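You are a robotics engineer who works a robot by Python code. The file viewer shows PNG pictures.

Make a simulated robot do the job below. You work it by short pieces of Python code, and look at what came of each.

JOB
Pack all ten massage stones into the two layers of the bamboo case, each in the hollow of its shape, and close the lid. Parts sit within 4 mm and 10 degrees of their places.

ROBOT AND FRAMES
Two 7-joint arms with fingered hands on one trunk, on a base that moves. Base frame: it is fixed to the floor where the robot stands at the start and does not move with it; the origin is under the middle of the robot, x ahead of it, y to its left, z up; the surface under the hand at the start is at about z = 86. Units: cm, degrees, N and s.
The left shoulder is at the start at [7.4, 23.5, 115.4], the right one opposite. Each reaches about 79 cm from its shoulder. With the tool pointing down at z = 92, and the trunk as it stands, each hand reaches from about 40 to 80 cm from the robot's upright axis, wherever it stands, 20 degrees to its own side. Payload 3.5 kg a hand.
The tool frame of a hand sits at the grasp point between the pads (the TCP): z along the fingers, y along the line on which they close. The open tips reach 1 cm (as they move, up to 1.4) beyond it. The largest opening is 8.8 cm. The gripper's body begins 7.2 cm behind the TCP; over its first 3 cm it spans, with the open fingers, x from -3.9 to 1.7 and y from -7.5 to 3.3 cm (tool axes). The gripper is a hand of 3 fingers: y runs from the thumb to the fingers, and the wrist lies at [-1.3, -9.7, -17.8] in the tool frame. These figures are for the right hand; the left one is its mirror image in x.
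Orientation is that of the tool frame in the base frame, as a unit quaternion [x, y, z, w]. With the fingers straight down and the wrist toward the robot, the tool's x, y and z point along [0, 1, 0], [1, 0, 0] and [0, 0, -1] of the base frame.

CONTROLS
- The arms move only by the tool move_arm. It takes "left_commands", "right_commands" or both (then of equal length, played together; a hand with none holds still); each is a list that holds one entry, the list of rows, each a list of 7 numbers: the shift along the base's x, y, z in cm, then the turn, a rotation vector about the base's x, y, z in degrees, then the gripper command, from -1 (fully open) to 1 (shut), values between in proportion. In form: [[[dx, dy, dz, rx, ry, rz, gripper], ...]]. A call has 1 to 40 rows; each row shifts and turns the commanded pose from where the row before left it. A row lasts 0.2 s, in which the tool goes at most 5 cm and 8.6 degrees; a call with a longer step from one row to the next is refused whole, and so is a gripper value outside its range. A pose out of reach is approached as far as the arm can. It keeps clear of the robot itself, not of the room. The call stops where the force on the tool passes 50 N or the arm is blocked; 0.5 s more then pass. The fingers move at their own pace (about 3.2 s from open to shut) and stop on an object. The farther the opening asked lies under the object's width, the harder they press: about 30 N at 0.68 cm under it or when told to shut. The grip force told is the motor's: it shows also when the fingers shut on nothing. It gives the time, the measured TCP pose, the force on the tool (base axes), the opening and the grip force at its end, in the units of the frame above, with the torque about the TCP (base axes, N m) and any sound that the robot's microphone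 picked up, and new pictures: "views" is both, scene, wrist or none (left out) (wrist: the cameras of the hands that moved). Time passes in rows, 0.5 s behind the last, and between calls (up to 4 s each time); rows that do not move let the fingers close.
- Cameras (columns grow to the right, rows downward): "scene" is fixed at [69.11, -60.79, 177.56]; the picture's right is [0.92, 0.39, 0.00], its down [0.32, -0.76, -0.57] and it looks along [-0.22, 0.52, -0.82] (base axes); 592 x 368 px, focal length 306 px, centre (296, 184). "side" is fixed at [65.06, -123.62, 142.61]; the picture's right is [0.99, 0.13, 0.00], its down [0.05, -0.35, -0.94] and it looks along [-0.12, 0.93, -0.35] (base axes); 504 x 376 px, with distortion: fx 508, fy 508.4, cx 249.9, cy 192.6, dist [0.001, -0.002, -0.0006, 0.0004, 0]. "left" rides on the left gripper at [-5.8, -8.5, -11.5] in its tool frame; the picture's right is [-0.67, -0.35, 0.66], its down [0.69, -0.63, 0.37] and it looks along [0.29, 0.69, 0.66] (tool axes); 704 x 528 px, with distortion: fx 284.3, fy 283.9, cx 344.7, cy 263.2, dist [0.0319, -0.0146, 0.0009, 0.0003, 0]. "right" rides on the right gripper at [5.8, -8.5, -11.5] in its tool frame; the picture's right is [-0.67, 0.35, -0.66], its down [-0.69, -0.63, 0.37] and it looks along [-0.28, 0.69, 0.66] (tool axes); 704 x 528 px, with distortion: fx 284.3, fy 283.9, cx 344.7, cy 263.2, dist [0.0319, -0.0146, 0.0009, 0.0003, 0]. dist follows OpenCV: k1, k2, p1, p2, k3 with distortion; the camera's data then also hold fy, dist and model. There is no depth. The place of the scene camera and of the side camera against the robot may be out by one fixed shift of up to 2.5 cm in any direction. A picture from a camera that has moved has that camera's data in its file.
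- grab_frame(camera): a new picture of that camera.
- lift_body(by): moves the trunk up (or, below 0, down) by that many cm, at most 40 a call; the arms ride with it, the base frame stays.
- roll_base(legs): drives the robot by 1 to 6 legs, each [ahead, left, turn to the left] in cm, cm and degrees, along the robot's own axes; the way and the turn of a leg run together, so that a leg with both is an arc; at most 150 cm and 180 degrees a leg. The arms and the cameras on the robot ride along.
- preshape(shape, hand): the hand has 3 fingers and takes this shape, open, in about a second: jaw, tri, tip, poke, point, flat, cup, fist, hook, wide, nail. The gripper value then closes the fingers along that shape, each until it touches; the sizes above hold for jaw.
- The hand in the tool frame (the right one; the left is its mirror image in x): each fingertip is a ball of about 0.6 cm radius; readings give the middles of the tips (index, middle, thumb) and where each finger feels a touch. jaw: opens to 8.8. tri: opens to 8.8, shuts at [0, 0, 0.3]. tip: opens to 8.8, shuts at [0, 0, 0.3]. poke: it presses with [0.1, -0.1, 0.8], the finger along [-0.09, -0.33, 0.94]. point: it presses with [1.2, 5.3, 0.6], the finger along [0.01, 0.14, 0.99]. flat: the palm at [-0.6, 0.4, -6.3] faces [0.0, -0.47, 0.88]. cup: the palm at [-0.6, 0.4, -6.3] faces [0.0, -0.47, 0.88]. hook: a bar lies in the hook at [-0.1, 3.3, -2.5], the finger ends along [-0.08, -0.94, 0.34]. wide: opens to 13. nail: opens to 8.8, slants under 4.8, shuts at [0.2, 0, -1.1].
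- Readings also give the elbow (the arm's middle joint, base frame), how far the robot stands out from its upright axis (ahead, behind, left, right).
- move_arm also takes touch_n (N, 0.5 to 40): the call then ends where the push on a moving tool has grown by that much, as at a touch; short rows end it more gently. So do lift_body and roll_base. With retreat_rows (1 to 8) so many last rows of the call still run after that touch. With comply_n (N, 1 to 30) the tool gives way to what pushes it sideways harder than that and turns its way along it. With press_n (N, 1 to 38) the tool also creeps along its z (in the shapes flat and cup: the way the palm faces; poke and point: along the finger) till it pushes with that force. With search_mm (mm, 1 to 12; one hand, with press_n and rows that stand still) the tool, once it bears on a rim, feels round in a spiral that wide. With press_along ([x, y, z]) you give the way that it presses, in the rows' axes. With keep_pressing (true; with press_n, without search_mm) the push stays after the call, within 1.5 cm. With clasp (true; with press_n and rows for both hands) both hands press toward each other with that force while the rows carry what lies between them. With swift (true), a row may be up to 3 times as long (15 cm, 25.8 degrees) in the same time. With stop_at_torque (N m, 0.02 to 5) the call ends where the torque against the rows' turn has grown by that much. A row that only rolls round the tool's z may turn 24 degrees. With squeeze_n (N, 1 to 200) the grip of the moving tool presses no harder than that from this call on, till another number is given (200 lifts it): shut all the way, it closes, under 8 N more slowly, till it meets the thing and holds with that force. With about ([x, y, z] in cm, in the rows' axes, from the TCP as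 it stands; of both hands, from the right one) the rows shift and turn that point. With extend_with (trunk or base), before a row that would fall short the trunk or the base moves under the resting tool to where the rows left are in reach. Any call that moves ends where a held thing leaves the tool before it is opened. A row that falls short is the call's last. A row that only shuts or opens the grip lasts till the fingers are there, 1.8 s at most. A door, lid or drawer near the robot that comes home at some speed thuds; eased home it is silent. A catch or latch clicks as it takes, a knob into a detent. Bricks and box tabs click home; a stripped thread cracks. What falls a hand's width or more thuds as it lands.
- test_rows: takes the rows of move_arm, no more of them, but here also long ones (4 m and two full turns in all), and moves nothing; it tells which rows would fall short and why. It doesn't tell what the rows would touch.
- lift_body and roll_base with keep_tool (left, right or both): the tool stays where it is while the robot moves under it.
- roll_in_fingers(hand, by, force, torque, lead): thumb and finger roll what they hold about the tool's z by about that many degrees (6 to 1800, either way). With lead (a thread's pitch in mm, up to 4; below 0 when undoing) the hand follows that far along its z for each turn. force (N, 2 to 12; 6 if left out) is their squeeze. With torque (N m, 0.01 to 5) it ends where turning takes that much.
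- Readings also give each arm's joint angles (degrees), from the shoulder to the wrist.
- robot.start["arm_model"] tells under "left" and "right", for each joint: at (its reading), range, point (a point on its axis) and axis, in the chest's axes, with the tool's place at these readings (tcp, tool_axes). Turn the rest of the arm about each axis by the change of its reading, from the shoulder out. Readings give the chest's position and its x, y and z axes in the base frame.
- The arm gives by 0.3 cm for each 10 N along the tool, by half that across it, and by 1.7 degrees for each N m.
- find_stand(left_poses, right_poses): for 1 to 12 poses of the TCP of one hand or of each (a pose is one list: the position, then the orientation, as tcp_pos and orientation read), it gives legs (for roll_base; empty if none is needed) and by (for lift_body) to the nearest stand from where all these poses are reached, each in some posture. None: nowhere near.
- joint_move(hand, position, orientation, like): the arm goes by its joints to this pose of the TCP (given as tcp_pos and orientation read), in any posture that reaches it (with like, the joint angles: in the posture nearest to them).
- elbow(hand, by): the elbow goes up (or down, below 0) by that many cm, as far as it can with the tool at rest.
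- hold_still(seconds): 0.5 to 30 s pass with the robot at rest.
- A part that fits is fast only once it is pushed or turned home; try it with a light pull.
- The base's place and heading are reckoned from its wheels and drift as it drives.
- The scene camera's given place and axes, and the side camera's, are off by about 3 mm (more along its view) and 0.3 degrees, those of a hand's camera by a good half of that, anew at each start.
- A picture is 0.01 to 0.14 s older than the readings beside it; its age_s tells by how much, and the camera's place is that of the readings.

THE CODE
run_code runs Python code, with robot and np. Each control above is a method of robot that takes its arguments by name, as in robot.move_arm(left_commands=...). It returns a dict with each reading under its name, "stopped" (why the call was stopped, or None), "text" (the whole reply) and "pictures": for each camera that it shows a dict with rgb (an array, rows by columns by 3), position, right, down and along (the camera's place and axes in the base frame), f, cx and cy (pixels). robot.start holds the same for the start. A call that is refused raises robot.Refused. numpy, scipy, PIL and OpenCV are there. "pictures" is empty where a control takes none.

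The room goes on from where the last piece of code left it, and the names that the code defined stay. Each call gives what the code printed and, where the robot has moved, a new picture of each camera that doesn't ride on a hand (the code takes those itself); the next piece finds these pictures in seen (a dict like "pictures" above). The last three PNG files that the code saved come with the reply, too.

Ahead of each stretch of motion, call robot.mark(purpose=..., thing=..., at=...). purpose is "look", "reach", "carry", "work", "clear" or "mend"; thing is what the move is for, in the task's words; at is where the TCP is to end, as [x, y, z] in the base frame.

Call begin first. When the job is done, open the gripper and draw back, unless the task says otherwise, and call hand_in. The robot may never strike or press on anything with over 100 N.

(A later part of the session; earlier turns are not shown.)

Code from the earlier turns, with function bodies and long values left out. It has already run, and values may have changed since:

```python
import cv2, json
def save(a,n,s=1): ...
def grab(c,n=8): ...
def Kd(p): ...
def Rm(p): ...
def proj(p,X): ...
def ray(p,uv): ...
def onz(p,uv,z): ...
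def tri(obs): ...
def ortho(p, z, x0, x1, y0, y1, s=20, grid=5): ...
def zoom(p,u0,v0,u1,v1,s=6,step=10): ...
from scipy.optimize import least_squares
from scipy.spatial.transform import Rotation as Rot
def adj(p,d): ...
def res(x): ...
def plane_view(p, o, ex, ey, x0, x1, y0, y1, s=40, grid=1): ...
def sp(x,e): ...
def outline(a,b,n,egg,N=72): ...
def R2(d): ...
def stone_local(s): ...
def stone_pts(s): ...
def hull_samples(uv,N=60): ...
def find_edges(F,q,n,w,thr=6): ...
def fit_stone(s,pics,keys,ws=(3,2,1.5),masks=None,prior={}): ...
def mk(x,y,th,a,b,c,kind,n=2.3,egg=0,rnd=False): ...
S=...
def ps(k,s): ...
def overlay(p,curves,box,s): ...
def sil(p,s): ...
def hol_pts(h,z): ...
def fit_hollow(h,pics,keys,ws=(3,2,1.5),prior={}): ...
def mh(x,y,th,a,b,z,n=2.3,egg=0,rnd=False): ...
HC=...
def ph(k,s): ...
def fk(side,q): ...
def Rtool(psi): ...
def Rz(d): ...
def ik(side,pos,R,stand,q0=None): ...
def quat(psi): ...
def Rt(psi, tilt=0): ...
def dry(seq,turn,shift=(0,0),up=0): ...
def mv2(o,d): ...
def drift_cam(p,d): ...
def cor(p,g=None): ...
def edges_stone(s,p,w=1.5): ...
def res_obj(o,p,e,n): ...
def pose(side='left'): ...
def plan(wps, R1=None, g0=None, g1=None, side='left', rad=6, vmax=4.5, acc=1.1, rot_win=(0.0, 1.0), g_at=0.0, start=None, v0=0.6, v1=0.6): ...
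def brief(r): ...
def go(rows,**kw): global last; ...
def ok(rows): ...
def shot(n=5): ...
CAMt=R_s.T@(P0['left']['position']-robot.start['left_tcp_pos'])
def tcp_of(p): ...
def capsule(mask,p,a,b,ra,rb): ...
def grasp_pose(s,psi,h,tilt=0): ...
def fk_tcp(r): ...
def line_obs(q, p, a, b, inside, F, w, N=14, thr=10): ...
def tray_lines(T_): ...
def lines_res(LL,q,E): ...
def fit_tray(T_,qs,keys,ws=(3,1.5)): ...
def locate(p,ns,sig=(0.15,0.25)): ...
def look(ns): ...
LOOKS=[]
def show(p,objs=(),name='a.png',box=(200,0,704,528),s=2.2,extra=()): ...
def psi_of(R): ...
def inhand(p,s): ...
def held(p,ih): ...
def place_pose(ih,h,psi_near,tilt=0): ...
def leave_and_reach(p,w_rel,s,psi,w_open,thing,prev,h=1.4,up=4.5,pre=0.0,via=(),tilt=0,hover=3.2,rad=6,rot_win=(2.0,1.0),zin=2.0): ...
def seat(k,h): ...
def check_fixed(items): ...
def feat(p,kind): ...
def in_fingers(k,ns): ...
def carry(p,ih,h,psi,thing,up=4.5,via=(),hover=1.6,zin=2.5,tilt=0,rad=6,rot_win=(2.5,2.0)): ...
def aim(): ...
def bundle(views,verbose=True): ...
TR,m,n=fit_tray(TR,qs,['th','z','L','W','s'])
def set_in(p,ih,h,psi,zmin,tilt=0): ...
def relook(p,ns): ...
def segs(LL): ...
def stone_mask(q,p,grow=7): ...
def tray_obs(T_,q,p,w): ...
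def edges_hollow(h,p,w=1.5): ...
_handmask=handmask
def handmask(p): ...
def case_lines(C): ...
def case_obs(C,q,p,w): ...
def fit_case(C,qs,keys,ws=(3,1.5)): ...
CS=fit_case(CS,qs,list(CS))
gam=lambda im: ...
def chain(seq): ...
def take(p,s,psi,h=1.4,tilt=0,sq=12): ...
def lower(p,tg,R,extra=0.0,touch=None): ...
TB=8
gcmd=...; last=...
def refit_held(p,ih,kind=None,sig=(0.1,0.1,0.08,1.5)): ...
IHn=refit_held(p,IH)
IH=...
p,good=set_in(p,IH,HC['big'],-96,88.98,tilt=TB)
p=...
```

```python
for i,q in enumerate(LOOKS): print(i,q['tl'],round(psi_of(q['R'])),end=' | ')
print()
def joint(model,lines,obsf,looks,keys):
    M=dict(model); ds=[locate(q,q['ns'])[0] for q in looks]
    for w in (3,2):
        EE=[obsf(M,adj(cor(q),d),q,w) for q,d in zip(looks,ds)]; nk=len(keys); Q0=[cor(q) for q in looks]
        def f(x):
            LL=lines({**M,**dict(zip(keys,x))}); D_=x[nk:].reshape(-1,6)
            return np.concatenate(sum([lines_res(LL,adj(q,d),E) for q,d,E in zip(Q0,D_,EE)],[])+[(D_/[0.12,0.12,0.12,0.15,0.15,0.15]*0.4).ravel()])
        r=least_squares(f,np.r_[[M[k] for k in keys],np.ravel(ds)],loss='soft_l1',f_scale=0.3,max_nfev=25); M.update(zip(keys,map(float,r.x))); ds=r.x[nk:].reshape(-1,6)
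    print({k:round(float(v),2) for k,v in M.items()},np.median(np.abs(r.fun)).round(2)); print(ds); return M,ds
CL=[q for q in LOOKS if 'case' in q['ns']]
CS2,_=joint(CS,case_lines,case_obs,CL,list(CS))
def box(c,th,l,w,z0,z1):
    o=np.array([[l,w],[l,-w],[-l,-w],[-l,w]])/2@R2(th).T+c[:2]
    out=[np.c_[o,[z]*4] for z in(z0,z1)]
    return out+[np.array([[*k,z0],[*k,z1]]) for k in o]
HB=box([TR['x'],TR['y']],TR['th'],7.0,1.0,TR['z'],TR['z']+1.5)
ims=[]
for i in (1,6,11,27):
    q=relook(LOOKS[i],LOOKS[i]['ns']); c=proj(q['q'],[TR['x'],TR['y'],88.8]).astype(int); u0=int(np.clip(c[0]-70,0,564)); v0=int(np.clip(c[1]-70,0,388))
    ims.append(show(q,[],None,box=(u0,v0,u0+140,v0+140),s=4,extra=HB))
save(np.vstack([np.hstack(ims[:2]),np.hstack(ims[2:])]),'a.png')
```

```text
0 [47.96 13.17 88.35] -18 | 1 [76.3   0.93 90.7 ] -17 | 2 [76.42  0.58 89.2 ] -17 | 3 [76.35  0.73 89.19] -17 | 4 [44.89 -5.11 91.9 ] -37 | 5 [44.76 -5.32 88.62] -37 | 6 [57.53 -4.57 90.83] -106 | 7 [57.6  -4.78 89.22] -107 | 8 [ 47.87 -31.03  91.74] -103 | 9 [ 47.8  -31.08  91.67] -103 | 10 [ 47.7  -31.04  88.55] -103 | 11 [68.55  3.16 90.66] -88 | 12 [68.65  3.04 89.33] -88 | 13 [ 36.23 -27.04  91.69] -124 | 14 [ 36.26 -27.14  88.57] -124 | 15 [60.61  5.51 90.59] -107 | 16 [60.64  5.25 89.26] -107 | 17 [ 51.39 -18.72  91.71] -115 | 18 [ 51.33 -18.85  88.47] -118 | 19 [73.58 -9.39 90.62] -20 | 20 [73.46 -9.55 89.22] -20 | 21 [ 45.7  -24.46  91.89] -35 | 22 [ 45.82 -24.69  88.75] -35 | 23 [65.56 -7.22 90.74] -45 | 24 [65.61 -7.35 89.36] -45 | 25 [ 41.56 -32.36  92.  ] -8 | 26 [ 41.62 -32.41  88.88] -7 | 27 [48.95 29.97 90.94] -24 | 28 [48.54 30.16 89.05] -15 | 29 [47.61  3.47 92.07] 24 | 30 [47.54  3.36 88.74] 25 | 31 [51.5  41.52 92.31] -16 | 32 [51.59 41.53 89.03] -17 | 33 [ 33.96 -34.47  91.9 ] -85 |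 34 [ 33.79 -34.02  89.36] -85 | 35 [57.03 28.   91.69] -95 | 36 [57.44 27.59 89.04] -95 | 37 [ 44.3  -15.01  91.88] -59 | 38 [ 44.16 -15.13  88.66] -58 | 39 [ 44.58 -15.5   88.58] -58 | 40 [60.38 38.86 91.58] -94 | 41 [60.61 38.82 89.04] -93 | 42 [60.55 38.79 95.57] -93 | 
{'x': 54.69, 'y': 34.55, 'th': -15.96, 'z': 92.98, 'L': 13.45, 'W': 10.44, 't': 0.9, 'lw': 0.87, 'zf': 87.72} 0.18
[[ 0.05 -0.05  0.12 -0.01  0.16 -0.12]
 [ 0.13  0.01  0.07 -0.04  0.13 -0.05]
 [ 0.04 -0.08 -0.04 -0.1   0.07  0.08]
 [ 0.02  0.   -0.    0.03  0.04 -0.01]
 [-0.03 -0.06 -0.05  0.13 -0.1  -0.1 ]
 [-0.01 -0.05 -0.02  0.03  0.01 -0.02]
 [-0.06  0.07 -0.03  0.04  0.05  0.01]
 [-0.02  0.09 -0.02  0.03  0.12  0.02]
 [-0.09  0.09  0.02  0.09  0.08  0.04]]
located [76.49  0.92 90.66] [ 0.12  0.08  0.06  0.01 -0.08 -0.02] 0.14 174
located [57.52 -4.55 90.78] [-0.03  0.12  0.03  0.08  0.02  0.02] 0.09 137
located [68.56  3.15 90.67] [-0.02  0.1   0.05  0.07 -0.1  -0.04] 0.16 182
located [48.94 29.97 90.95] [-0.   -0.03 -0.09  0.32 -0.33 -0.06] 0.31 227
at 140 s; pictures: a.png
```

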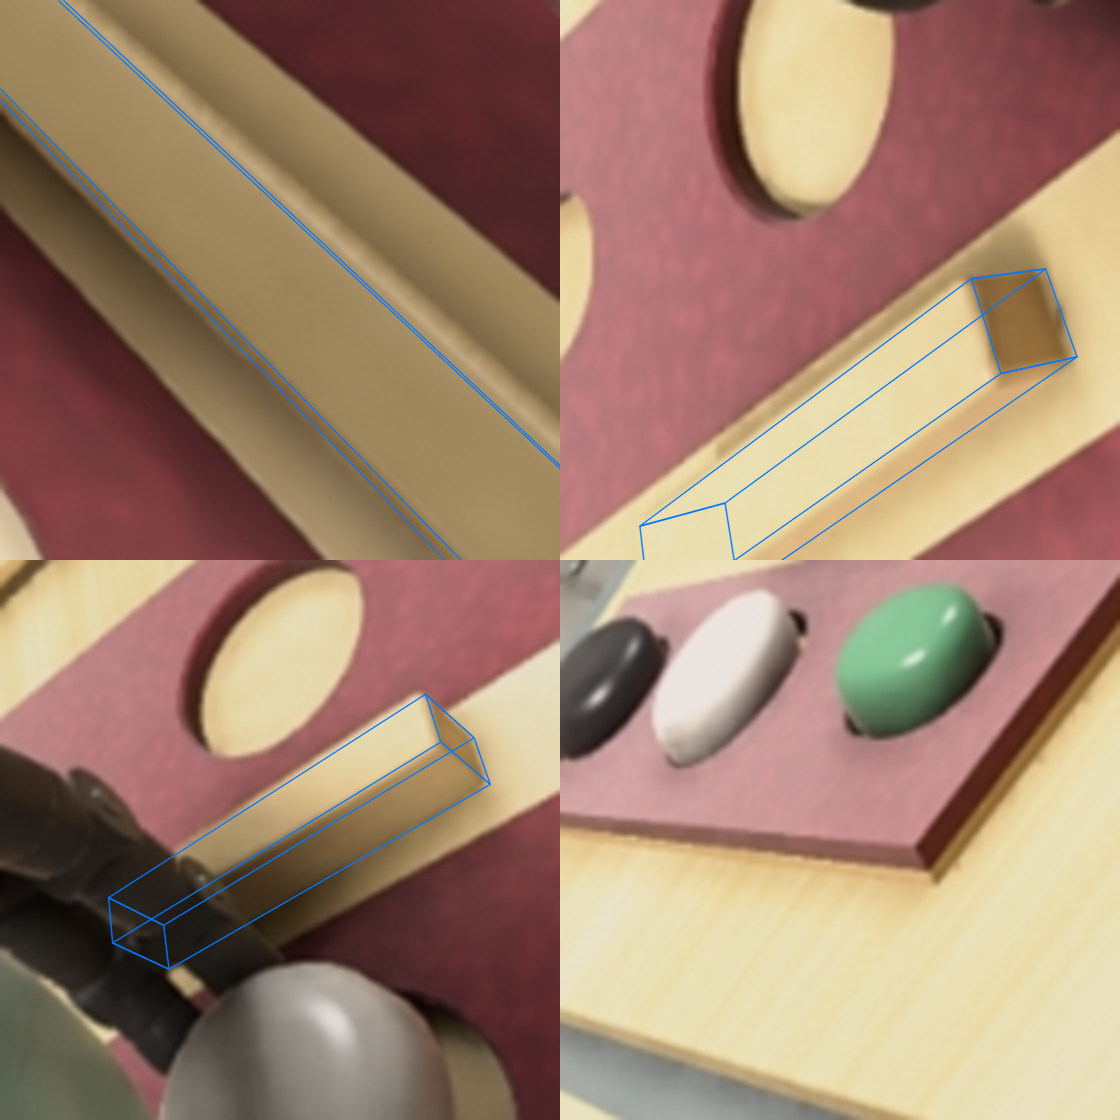

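```python
CS=CS2; p=LOOKS[-1]
PST=TR['th']-90
for TT in (0,4,8):
    if chain([(p['aim']+[0,0,2],p['R']),([TR['x'],TR['y'],96],Rt(PST,TT)),([TR['x']+0.5,TR['y'],88.9],Rt(PST,TT)),([TR['x'],TR['y'],98],Rt(PST,TT)),([CS['x'],CS['y'],98],Rt(CS['th'],TT)),([CS['x'],CS['y'],91.5],Rt(CS['th'],TT))]): break
print(TT)
R=Rt(PST,TT); tg=np.array([TR['x'],TR['y'],88.9])-R@[0.08,0,0.3]; a=p['aim']
rows=plan([a+[0,-1,2.5],[64,15,98],tg+[0,0,6.5],tg+[0,0,2.6]],R,g1=gcmd(1.9),start=(a,p['R']),rad=[3,10,4],rot_win=(1,2),v0=1.2)
if ok(rows):
    robot.mark(purpose='reach',thing='upper layer of the case',at=tg.tolist()); go(rows)
    p=look(['tray']); show(p,[S[k] for k in('ov1','ov2','w1','w2','g1','g2')],extra=segs(tray_lines(TR))+HB,box=(150,100,704,528),s=2.3)
```

```text
0
t 143.2 stop None | pos [67.08, -2.4, 91.68] F [0.2, 0.3, -0.5] T [0.01, -0.04, 0.02] w 1.64 ff 0.2 
   tips [[-0.48, 1.5, 0.37], [0.88, 1.55, 0.3], [-0.02, -1.61, 0.26]] q [75.0, 36.2, -33.9, 37.4, 127.1, -108.2, -45.8] el [44.0, 16.67, 108.97]
    left joints allow a turn about the tool's z of [0.0, -170.0]
look: read [67.08 -2.4  91.68] cam [66.98 -2.4  91.78] located [67.02 -2.13 91.77] aim [67.04 -2.02 91.73] d [ 0.05  0.27 -0.02 -0.01  0.03  0.  ] 0.04 83
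at 143 s; pictures: scene, side, a.png
```

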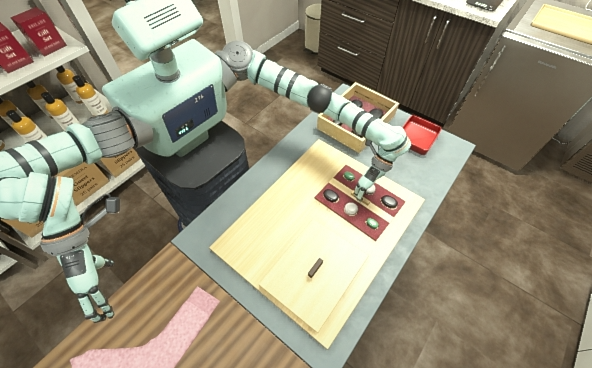

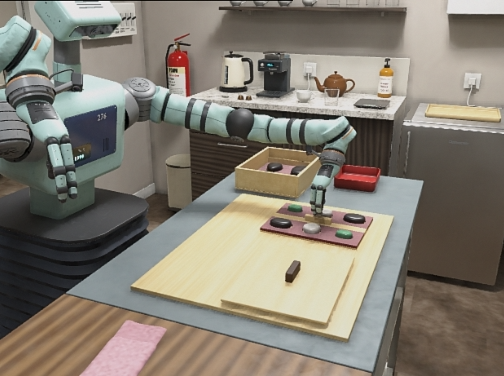

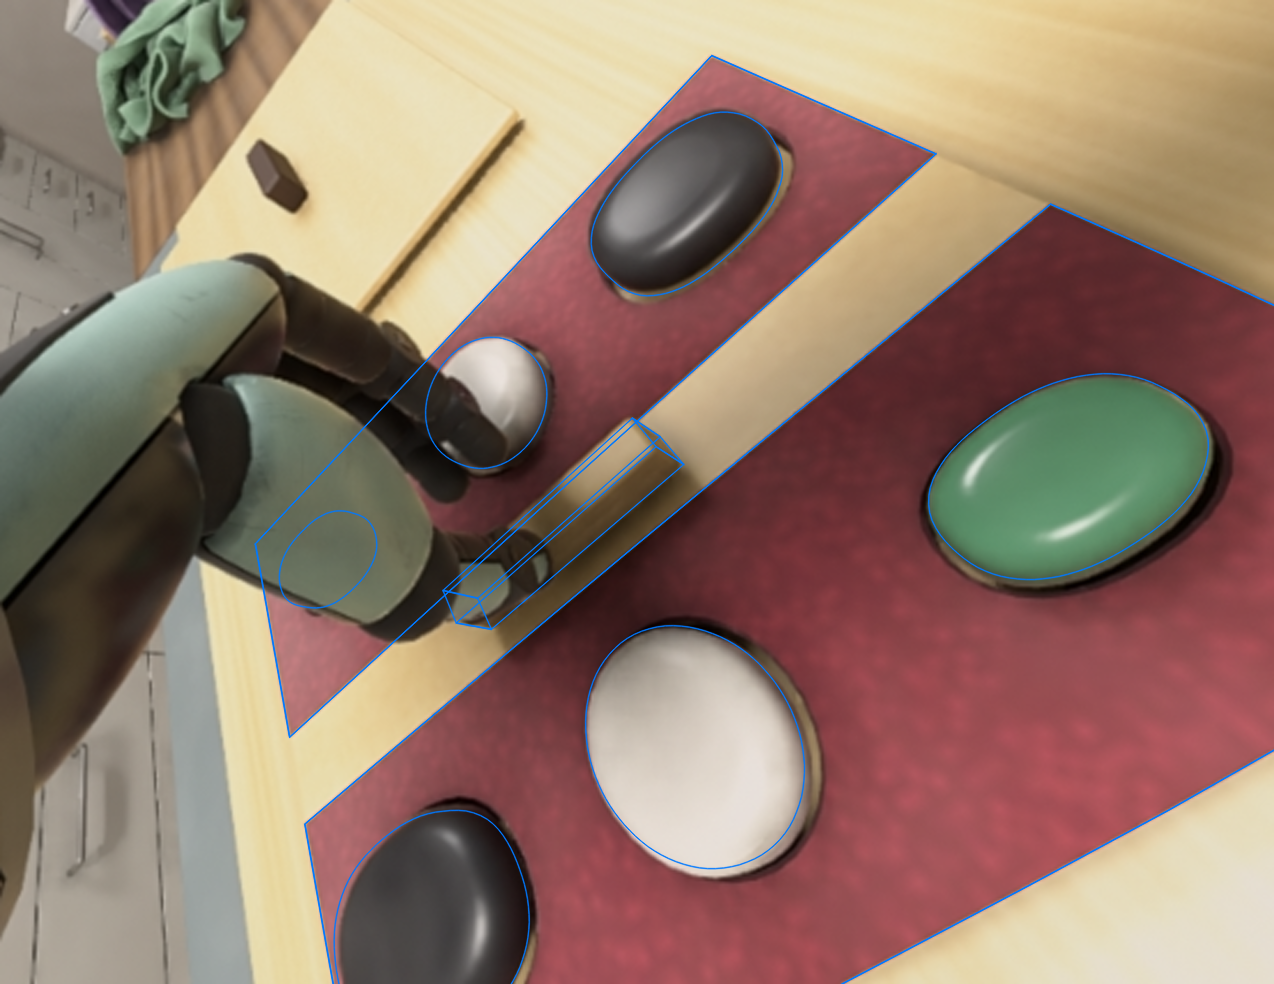

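```python
ptray=p
R=Rt(PST,0); tg=np.array([TR['x'],TR['y'],88.88])-R@[0.05,-0.05,0.3]; a=p['tl']; d=tg-a
rows=plan([a+[d[0],d[1],d[2]*0.4],tg],R,start=(a,p['R']),vmax=1.0,acc=0.4,v1=0.15,rad=0.5,rot_win=(0,1.2))
if ok(rows):
    r=go(rows,touch_n=5)
    if r['stopped'] is None and np.linalg.norm(r['left_force'])<3: go([[0]*6+[1.0]],squeeze_n=28)
p=look(['tray']); print(tg); show(p,[S[k] for k in('ov1','ov2','w1','w2','g1','g2')],extra=segs(tray_lines(TR))+HB,box=(150,60,704,528),s=2.2);
```

```text
t 145.2 stop None | pos [67.19, -2.17, 89.09] F [-0.4, 0.2, 1.0] T [-0.02, -0.01, 0.02] w 1.64 ff 0.0 
   tips [[-0.48, 1.5, 0.37], [0.88, 1.55, 0.3], [-0.02, -1.61, 0.26]] q [74.0, 34.5, -33.8, 33.9, 124.8, -106.0, -49.6] el [43.46, 16.21, 108.06]
    left_touch [[-0.81, 1.61, 1.12], None, None]
    left joints allow a turn about the tool's z of [0.0, -190.0]
t 146.2 stop None | pos [67.13, -2.1, 89.04] F [0.9, -1.8, -1.2] T [-0.06, 0.02, -0.06] w 0.67 ff 28.2 
   tips [[-0.33, 0.87, 0.48], [0.87, 1.04, 0.3], [0.14, -0.91, 0.19]] q [73.7, 34.7, -33.8, 34.5, 124.9, -106.0, -49.3] el [43.62, 16.0, 107.8]
    left_mean force [-0.13, -1.84, 0.76]
    left_touch [[-0.38, 0.69, 0.4], [0.9, 0.6, 0.34], [0.05, -0.58, 0.14]]
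    right_mean force [-0.14, -0.05, -0.13]
    left joints allow a turn about the tool's z of [0.0, -190.0]
look: read [67.13 -2.1  89.04] cam [66.92 -2.17 89.04] located [66.99 -1.97 89.19] aim [67.1  -1.95 89.22] d [ 0.05  0.21  0.13 -0.06 -0.1  -0.02] 0.09 79
[67.08 -2.07 89.18]
at 146 s; pictures: scene, side, a.png
```

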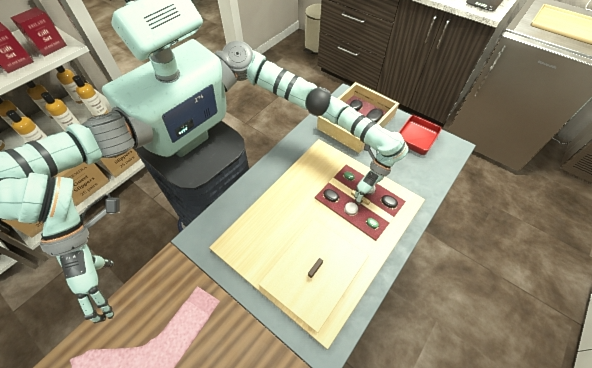

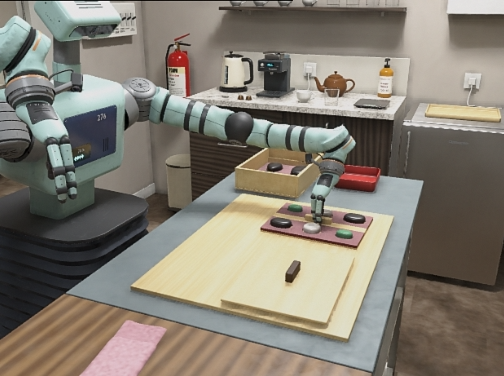

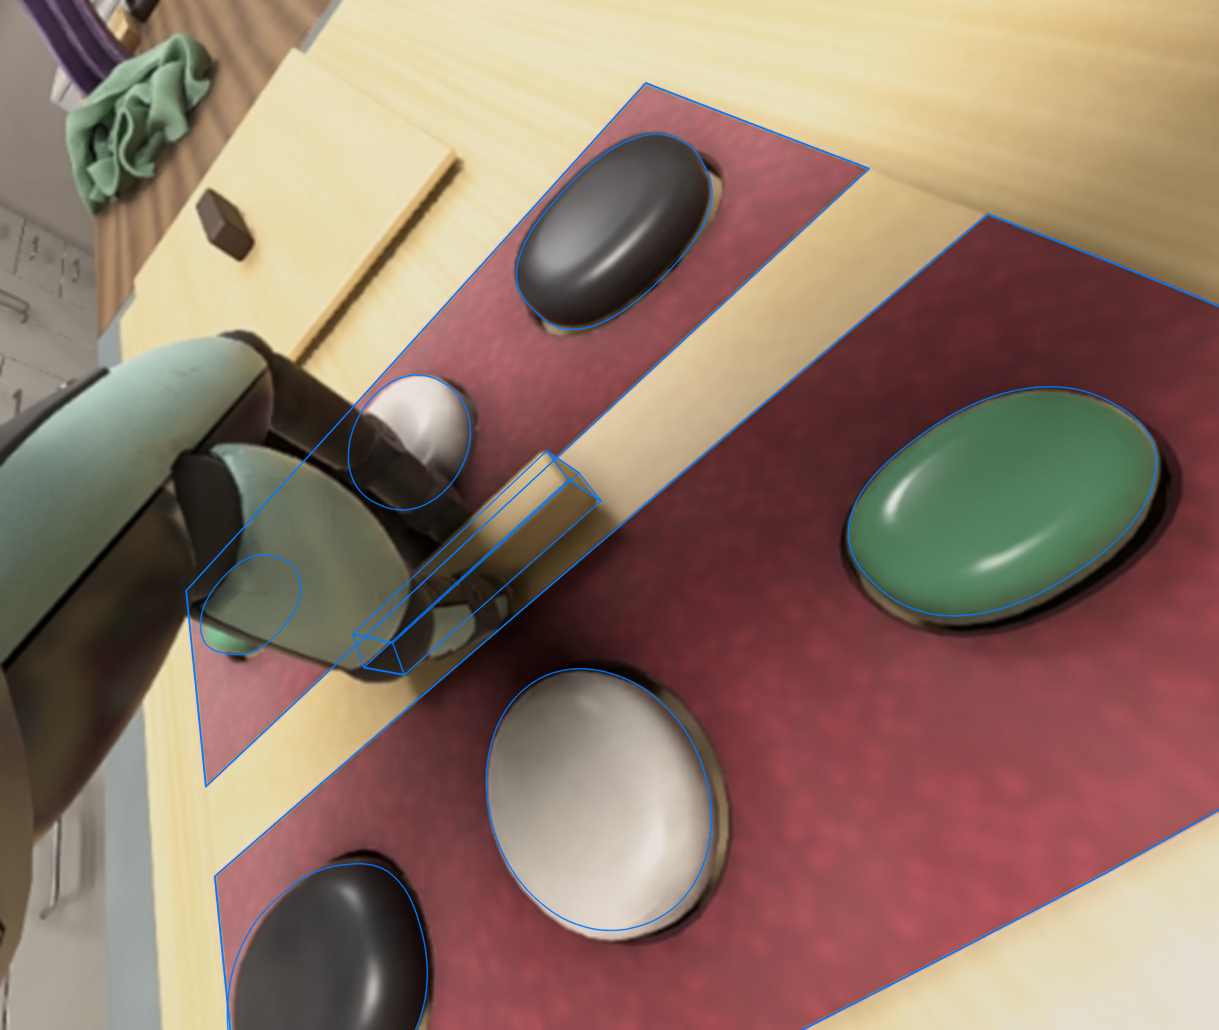

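```python
QREL=p['q']; TREL=(p['tl'].copy(),p['Rl'].copy())
S_tray={k:dict(S[k]) for k in('ov1','ov2','w1','w2','g1','g2')}
def tray_in_hand(p):
    global QREL,TREL
    q0={**QREL,'rgb':p['rgb'],'mask':p['mask']}; d=np.zeros(6); LL=tray_lines(TR)
    for w in (14,6,3,1.5):
        E=tray_obs(TR,adj(q0,d),q0,w)
        r=least_squares(lambda x:np.concatenate(lines_res(LL,adj(q0,x),E)+[x*0.05]),d,loss='soft_l1',f_scale=0.4); d=r.x
    q=adj(q0,d); dR=Rot.from_rotvec(d[3:],degrees=True).as_matrix()
    t=q['position']+dR@(TREL[0]-q0['position']); R=dR@TREL[1]
    QREL,TREL=q,(t,R)
    c=R.T@(np.array([TR['x'],TR['y'],TR['z']])-t); A=R.T@Rz(TR['th'])
    print('tray in hand',c,'fit',np.median(np.abs(r.fun)).round(2),len(r.fun),'tray yaw/pitch/roll',Rot.from_matrix(p['R']@A).as_euler('ZYX',degrees=True)); return c,A
robot.mark(purpose='carry',thing='upper layer of the case',at=[CS['x'],CS['y'],91.9])
go([[0,0,z,0,0,0,1] for z in(0.2,0.4,0.6,0.7,0.6)])
p=shot(); p['mask']=handmask(p); p['aim']=aim()
TC,TA=tray_in_hand(p)
show({**p,'q':QREL},list(S_tray.values()),extra=segs(tray_lines(TR))+HB,box=(150,60,704,528),s=2.2);
```

```text
t 147.5 stop None | pos [67.05, -2.02, 91.62] F [-0.1, 1.2, -5.9] T [0.01, -0.01, -0.03] w 0.43 ff 27.6 
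   tips [[-0.58, 0.83, 0.39], [0.81, 0.89, 0.42], [0.07, -0.91, 0.21]] q [74.5, 36.6, -33.4, 38.4, 126.6, -108.5, -44.6] el [43.72, 17.12, 108.36]
    left_touch [[-0.47, 0.7, 0.42], [0.85, 0.59, 0.35], [-0.02, -0.64, 0.17]]
    left joints allow a turn about the tool's z of [0.0, -170.0]
tray in hand [0.05 0.   1.21] fit 0.09 72 tray yaw/pitch/roll [-17.95   0.43   2.15]
at 148 s; pictures: scene, side, a.png
```

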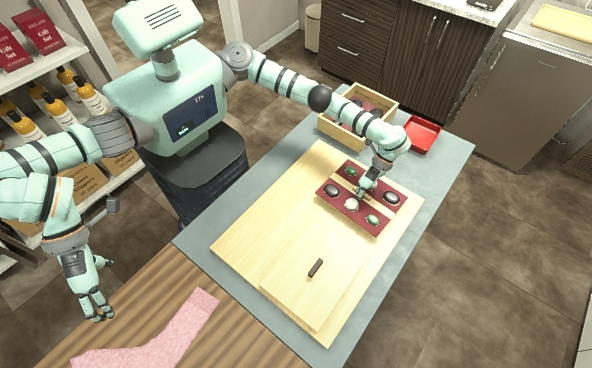

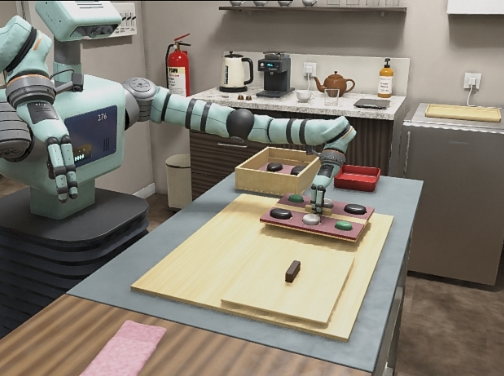

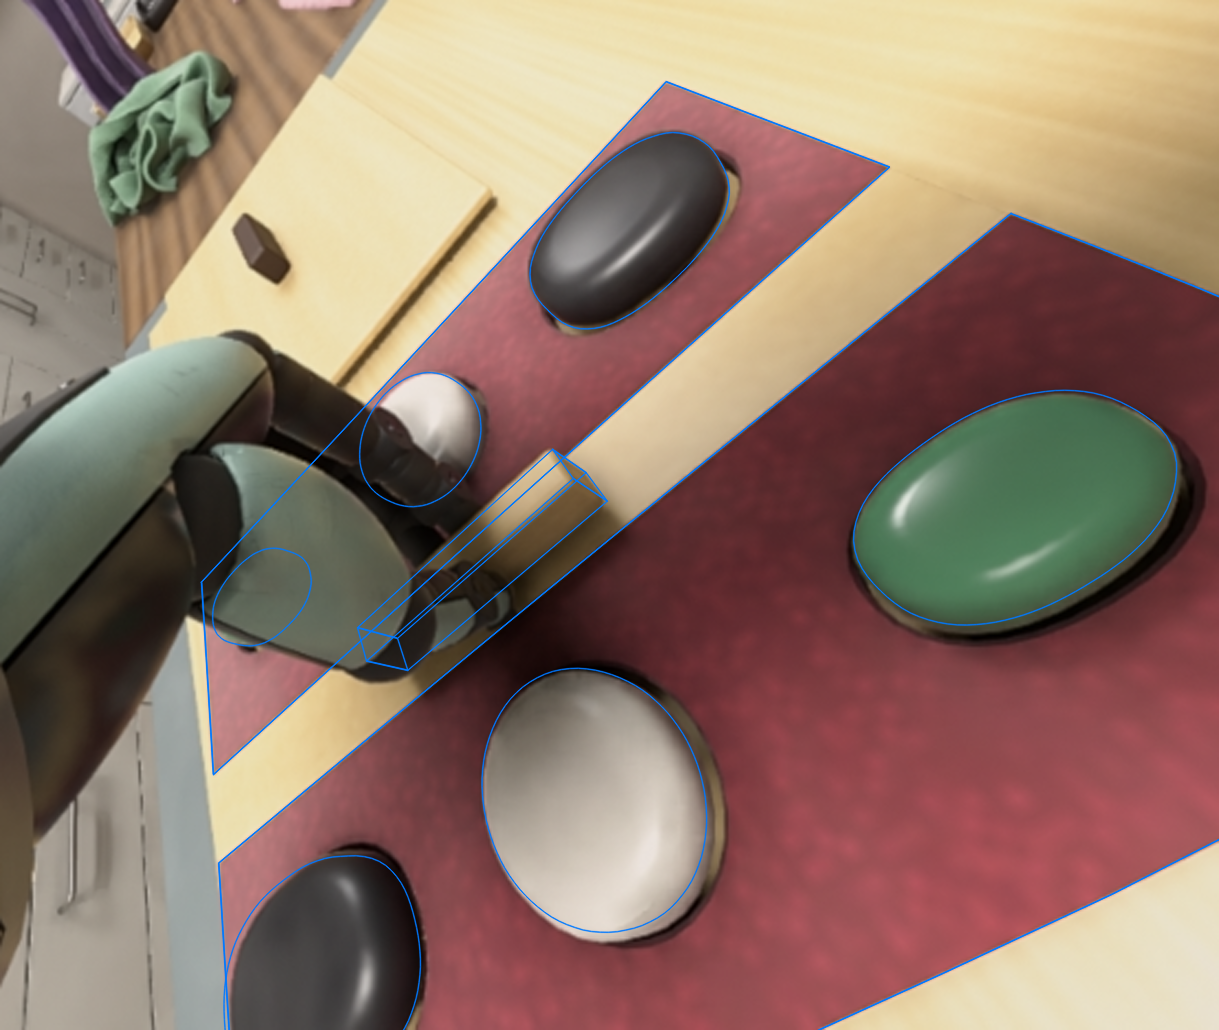

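```python
p=shot(); p['mask']=handmask(p); p['aim']=aim(); TC,TA=tray_in_hand(p)
def tray_goal(zfelt):
    R=Rz(CS['th']+90)@TA.T; return np.array([CS['x'],CS['y'],zfelt])-R@TC,R
tg,R=tray_goal(94.9); a=p['aim']
rows=plan([[a[0],a[1],98.8],[tg[0],tg[1],98.8],tg],R,start=(a,p['R']),rad=[4,3],rot_win=(1.5,2.5),vmax=2.6,acc=0.45,v0=0.4,v1=0.25); print(len(rows))
if ok(rows):
    go(rows)
    p=shot(); p['mask']=handmask(p); p['aim']=aim(); TC,TA=tray_in_hand(p); print(tg,p['aim'],tcp_of(p)[0])
    a_=show({**p,'q':QREL},list(S_tray.values()),None,extra=segs(tray_lines(TR)),box=(100,0,704,528),s=1)
    pp={**p,'rgb':np.hstack([p['rgb'][:,:100],a_])}; show(pp,[],extra=segs(case_lines(CS)[:4]+case_lines(CS)[6:10]),box=(100,0,704,528),s=2.2)
    F_=[cor(grab(c,8)) for c in('scene','side')]
    save(np.vstack([overlay(F_[0],[],(300,70,410,160),8),overlay(F_[1],[],(225,125,335,205),8)]),'b.png')
```

```text
tray in hand [0.05 0.   1.21] fit 0.09 72 tray yaw/pitch/roll [-17.94   0.42   2.14]
23
t 153.1 stop None | pos [54.53, 34.44, 95.98] F [-0.2, 0.4, -5.8] T [-0.01, 0.01, 0.0] w 0.42 ff 28.2 
   tips [[-0.58, 0.83, 0.39], [0.87, 0.85, 0.4], [-0.06, -0.97, 0.2]] q [20.0, 127.6, -48.7, 110.5, 133.1, -13.1, -7.2] el [21.78, 40.38, 130.84]
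    left_touch [[-0.61, 0.61, 0.38], [0.78, 0.6, 0.31], [-0.01, -0.6, 0.22]]
    left joints allow a turn about the tool's z of [40.0, -20.0]
tray in hand [-0.05  0.02  1.28] fit 0.06 58 tray yaw/pitch/roll [76.03 -0.55  0.26]
[54.63 34.51 96.11] [54.69 34.5  96.11] [54.55 34.39 96.03]
at 153 s; pictures: scene, side, a.png, b.png
```

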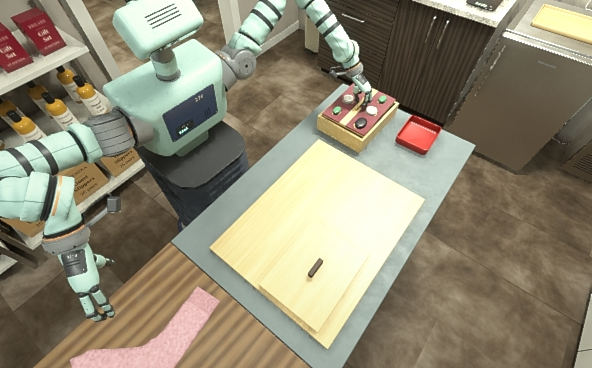

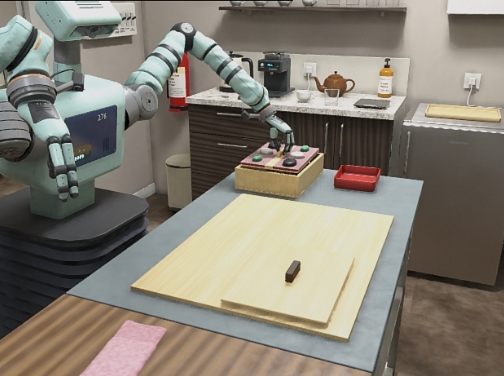

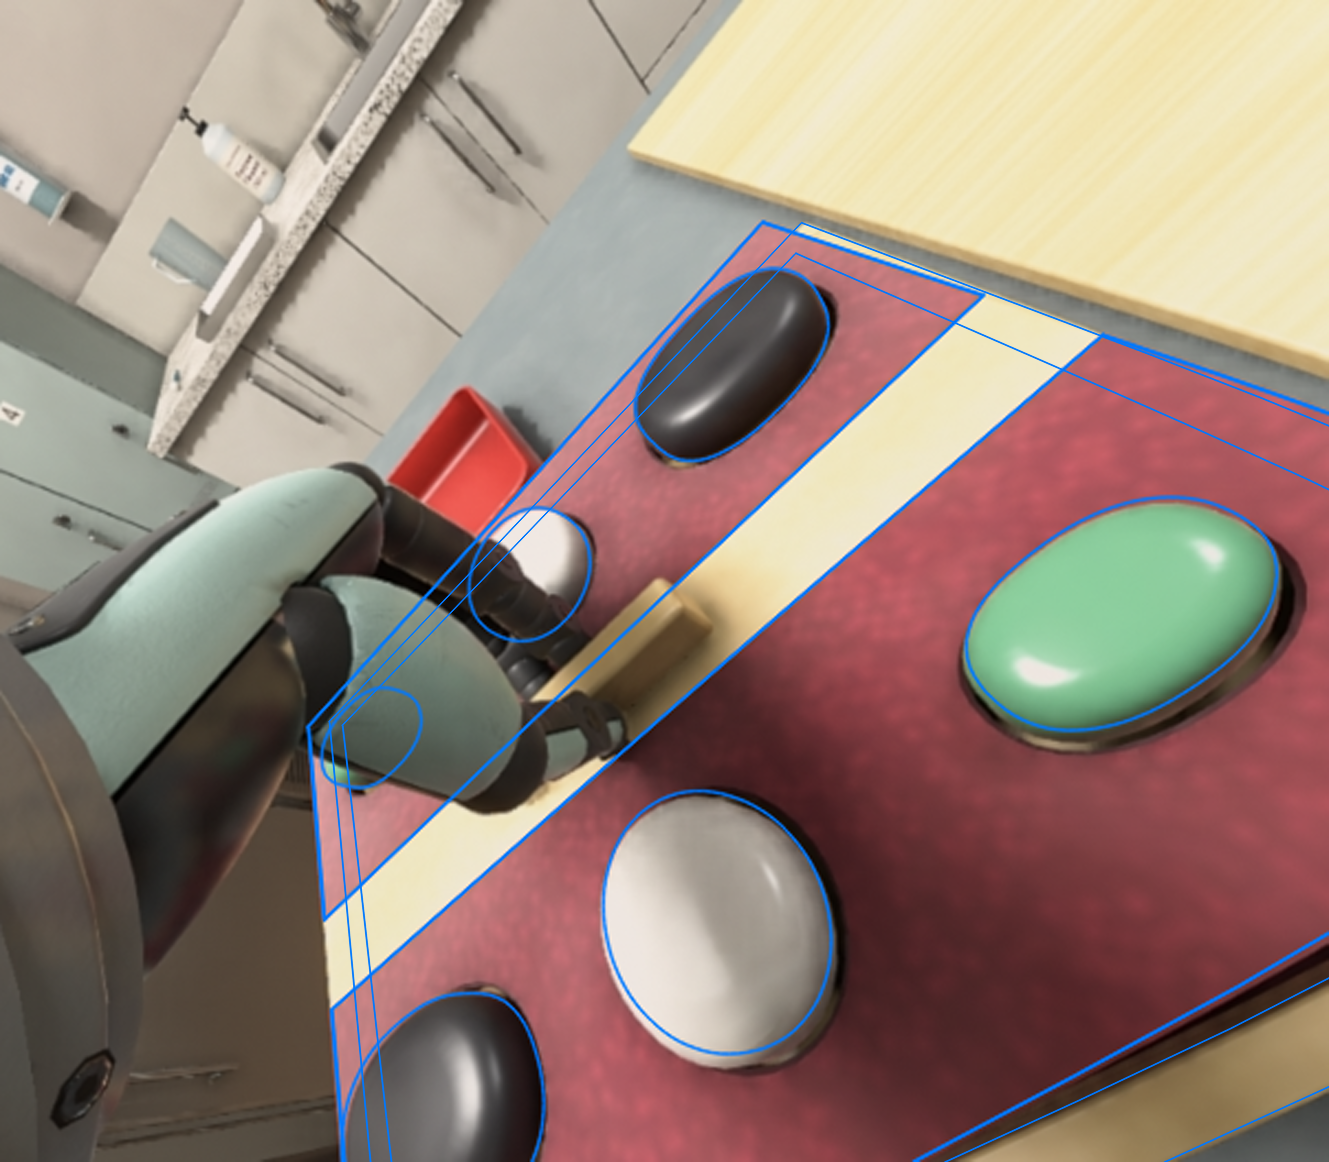

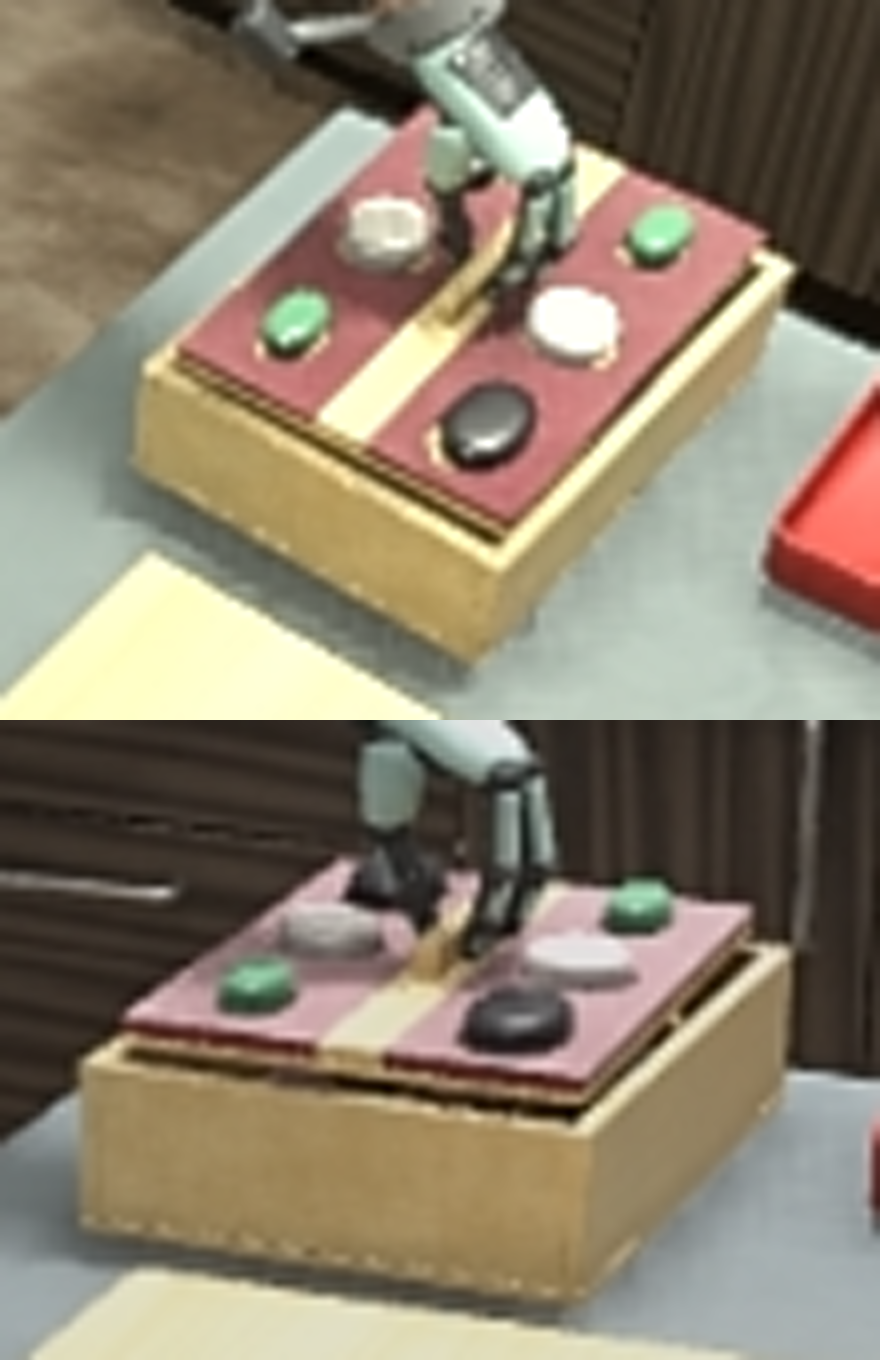

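```python
for k in S_tray: S[k]=S_tray[k]
def rim_locate(p,cover,js=(0,1,2,3,6,7,8,9),sig=(0.12,0.15),grow=5):
    m=np.zeros(p['rgb'].shape[:2],np.uint8)
    if cover is not None: cv2.fillPoly(m,[cover.astype(np.int32)],1)
    m=cv2.dilate(m,np.ones((grow,grow),np.uint8))|p['mask']; pp={**p,'mask':m}; q0=cor(p); d=np.zeros(6); LL=case_lines(CS)
    rgb=p['rgb'].astype(np.float32); F=-(rgb[...,0]*1.3-rgb[...,2]*0.5)
    for w in (5,3,2):
        E=[]
        for j in js:
            o=line_obs(adj(q0,d),pp,*LL[j][:3],F,w,N=60,thr=5)
            if o: E.append((j,)+o)
        r=least_squares(lambda x:np.concatenate(lines_res(LL,adj(q0,x),E)+[x[:3]/sig[0]*0.7,x[3:]/sig[1]*0.7]),d,loss='soft_l1',f_scale=0.5); d=r.x
    t,R=tcp_of(p); dR=Rot.from_rotvec(d[3:],degrees=True).as_matrix(); p['q']=adj(q0,d); p['Rl']=dR@R; p['tl']=p['position']+d[:3]-p['Rl']@CAMt
    print('rim edges',[(e[0],len(e[1])) for e in E],'d',d,np.median(np.abs(r.fun)).round(2),'located',p['tl'],'aim',p['aim'])
def tray_poly():
    o=np.array([[1,1],[1,-1],[-1,-1],[-1,1],[1,1]])*[TR['L'],TR['W']]@R2(TR['th']).T+[TR['x'],TR['y']]
    P_=np.concatenate([np.linspace(o[i],o[i+1],30) for i in range(4)]); return np.clip(proj(QREL,np.c_[P_,[TR['z']]*len(P_)]),-2000,3000)
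def tray_state(p):
    c=p['tl']+p['Rl']@TC; e=Rot.from_matrix(Rz(-CS['th']-90)@p['Rl']@TA).as_euler('ZYX',degrees=True)
    print('tray vs case: w,u',R2(-CS['th'])@(c[:2]-[CS['x'],CS['y']]),'z',c[2].round(2),'yaw,pitch,roll',e); return c,e
rim_locate(p,tray_poly()); c,e=tray_state(p)
Tn={**TR,'x':c[0],'y':c[1],'z':c[2],'th':CS['th']+90+e[0]}
Tf,m,n=fit_tray(Tn,F_,['x','y','z','th'],ws=(1.5,1)); print({k:round(float(v),2) for k,v in Tf.items()},m,n)
save(np.vstack([overlay(F_[0],[proj(F_[0],s) for s in segs(tray_lines(Tn))+segs([case_lines(CS)[j] for j in(0,7)])],(300,70,410,160),8),overlay(F_[1],[proj(F_[1],s) for s in segs(tray_lines(Tn))+segs([case_lines(CS)[j] for j in(0,7)])],(225,125,335,205),8)]),'b.png')
```

```text
rim edges [(6, 4), (7, 16), (8, 13)] d [0.07 0.04 0.08 0.03 0.   0.04] 0.11 located [54.62 34.45 96.11] aim [54.69 34.5  96.11]
tray vs case: w,u [ 0.02 -0.16] z 94.83 yaw,pitch,roll [ 2.02 -0.4   0.37]
{'x': 54.18, 'y': 33.54, 'th': 75.94, 'z': 94.64, 'L': 12.34, 'W': 9.32, 's': 1.3} 0.22025146337922497 70
at 153 s; pictures: b.png
```

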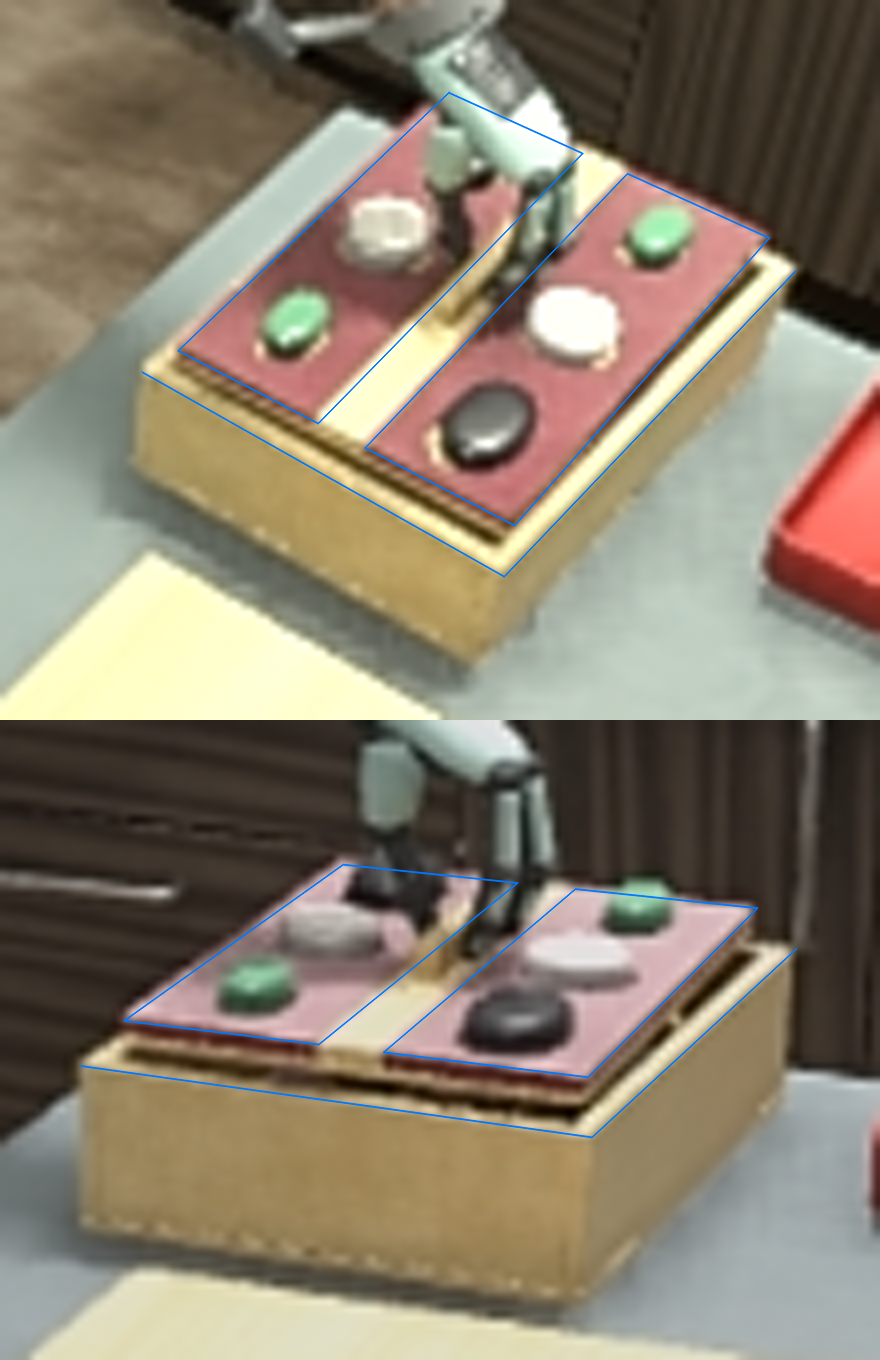

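```python
def tray_step(p,z,n=4,touch=3,still=2):
    tg,R=tray_goal(z); d=tg-p['tl']; rv=Rot.from_matrix(R@p['Rl'].T).as_rotvec(degrees=True)
    rows=[[float(x) for x in np.r_[d/n,rv/n,1]] for i in range(n)]+[[0]*6+[1]]*still
    assert ok(rows); return go(rows,touch_n=touch)
def tray_look():
    global TC,TA
    p=shot(); p['mask']=handmask(p); p['aim']=aim(); TC,TA=tray_in_hand(p); rim_locate(p,tray_poly()); c,e=tray_state(p); return p,c,e
tray_step(p,94.3,n=3,still=0)
p,c,e=tray_look()
show(p,[],extra=segs(case_lines(CS)[:4]+case_lines(CS)[6:10]),box=(100,0,704,528),s=2.2);
```

```text
t 154.1 stop None | pos [54.6, 34.64, 95.53] F [1.2, -0.9, -4.8] T [0.0, 0.0, 0.02] w 0.42 ff 28.2 
   tips [[-0.58, 0.83, 0.39], [0.87, 0.85, 0.4], [-0.06, -0.97, 0.2]] q [27.0, 125.3, -54.9, 109.8, 136.2, -14.5, -13.4] el [21.45, 41.08, 129.86]
    left_touch [[-0.61, 0.59, 0.43], [0.87, 0.63, 0.23], [-0.09, -0.58, 0.22]]
    left joints allow a turn about the tool's z of [30.0, -20.0]
tray in hand [-0.04  0.03  1.28] fit 0.07 59 tray yaw/pitch/roll [74.39  0.25 -0.62]
rim edges [(6, 4), (7, 42), (8, 13)] d [ 0.06  0.05  0.21  0.02 -0.04  0.01] 0.12 located [54.68 34.66 95.76] aim [54.72 34.68 95.58]
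tray vs case: w,u [0.04 0.05] z 94.48 yaw,pitch,roll [ 0.36  0.2  -0.49]
at 154 s; pictures: scene, side, a.png
```

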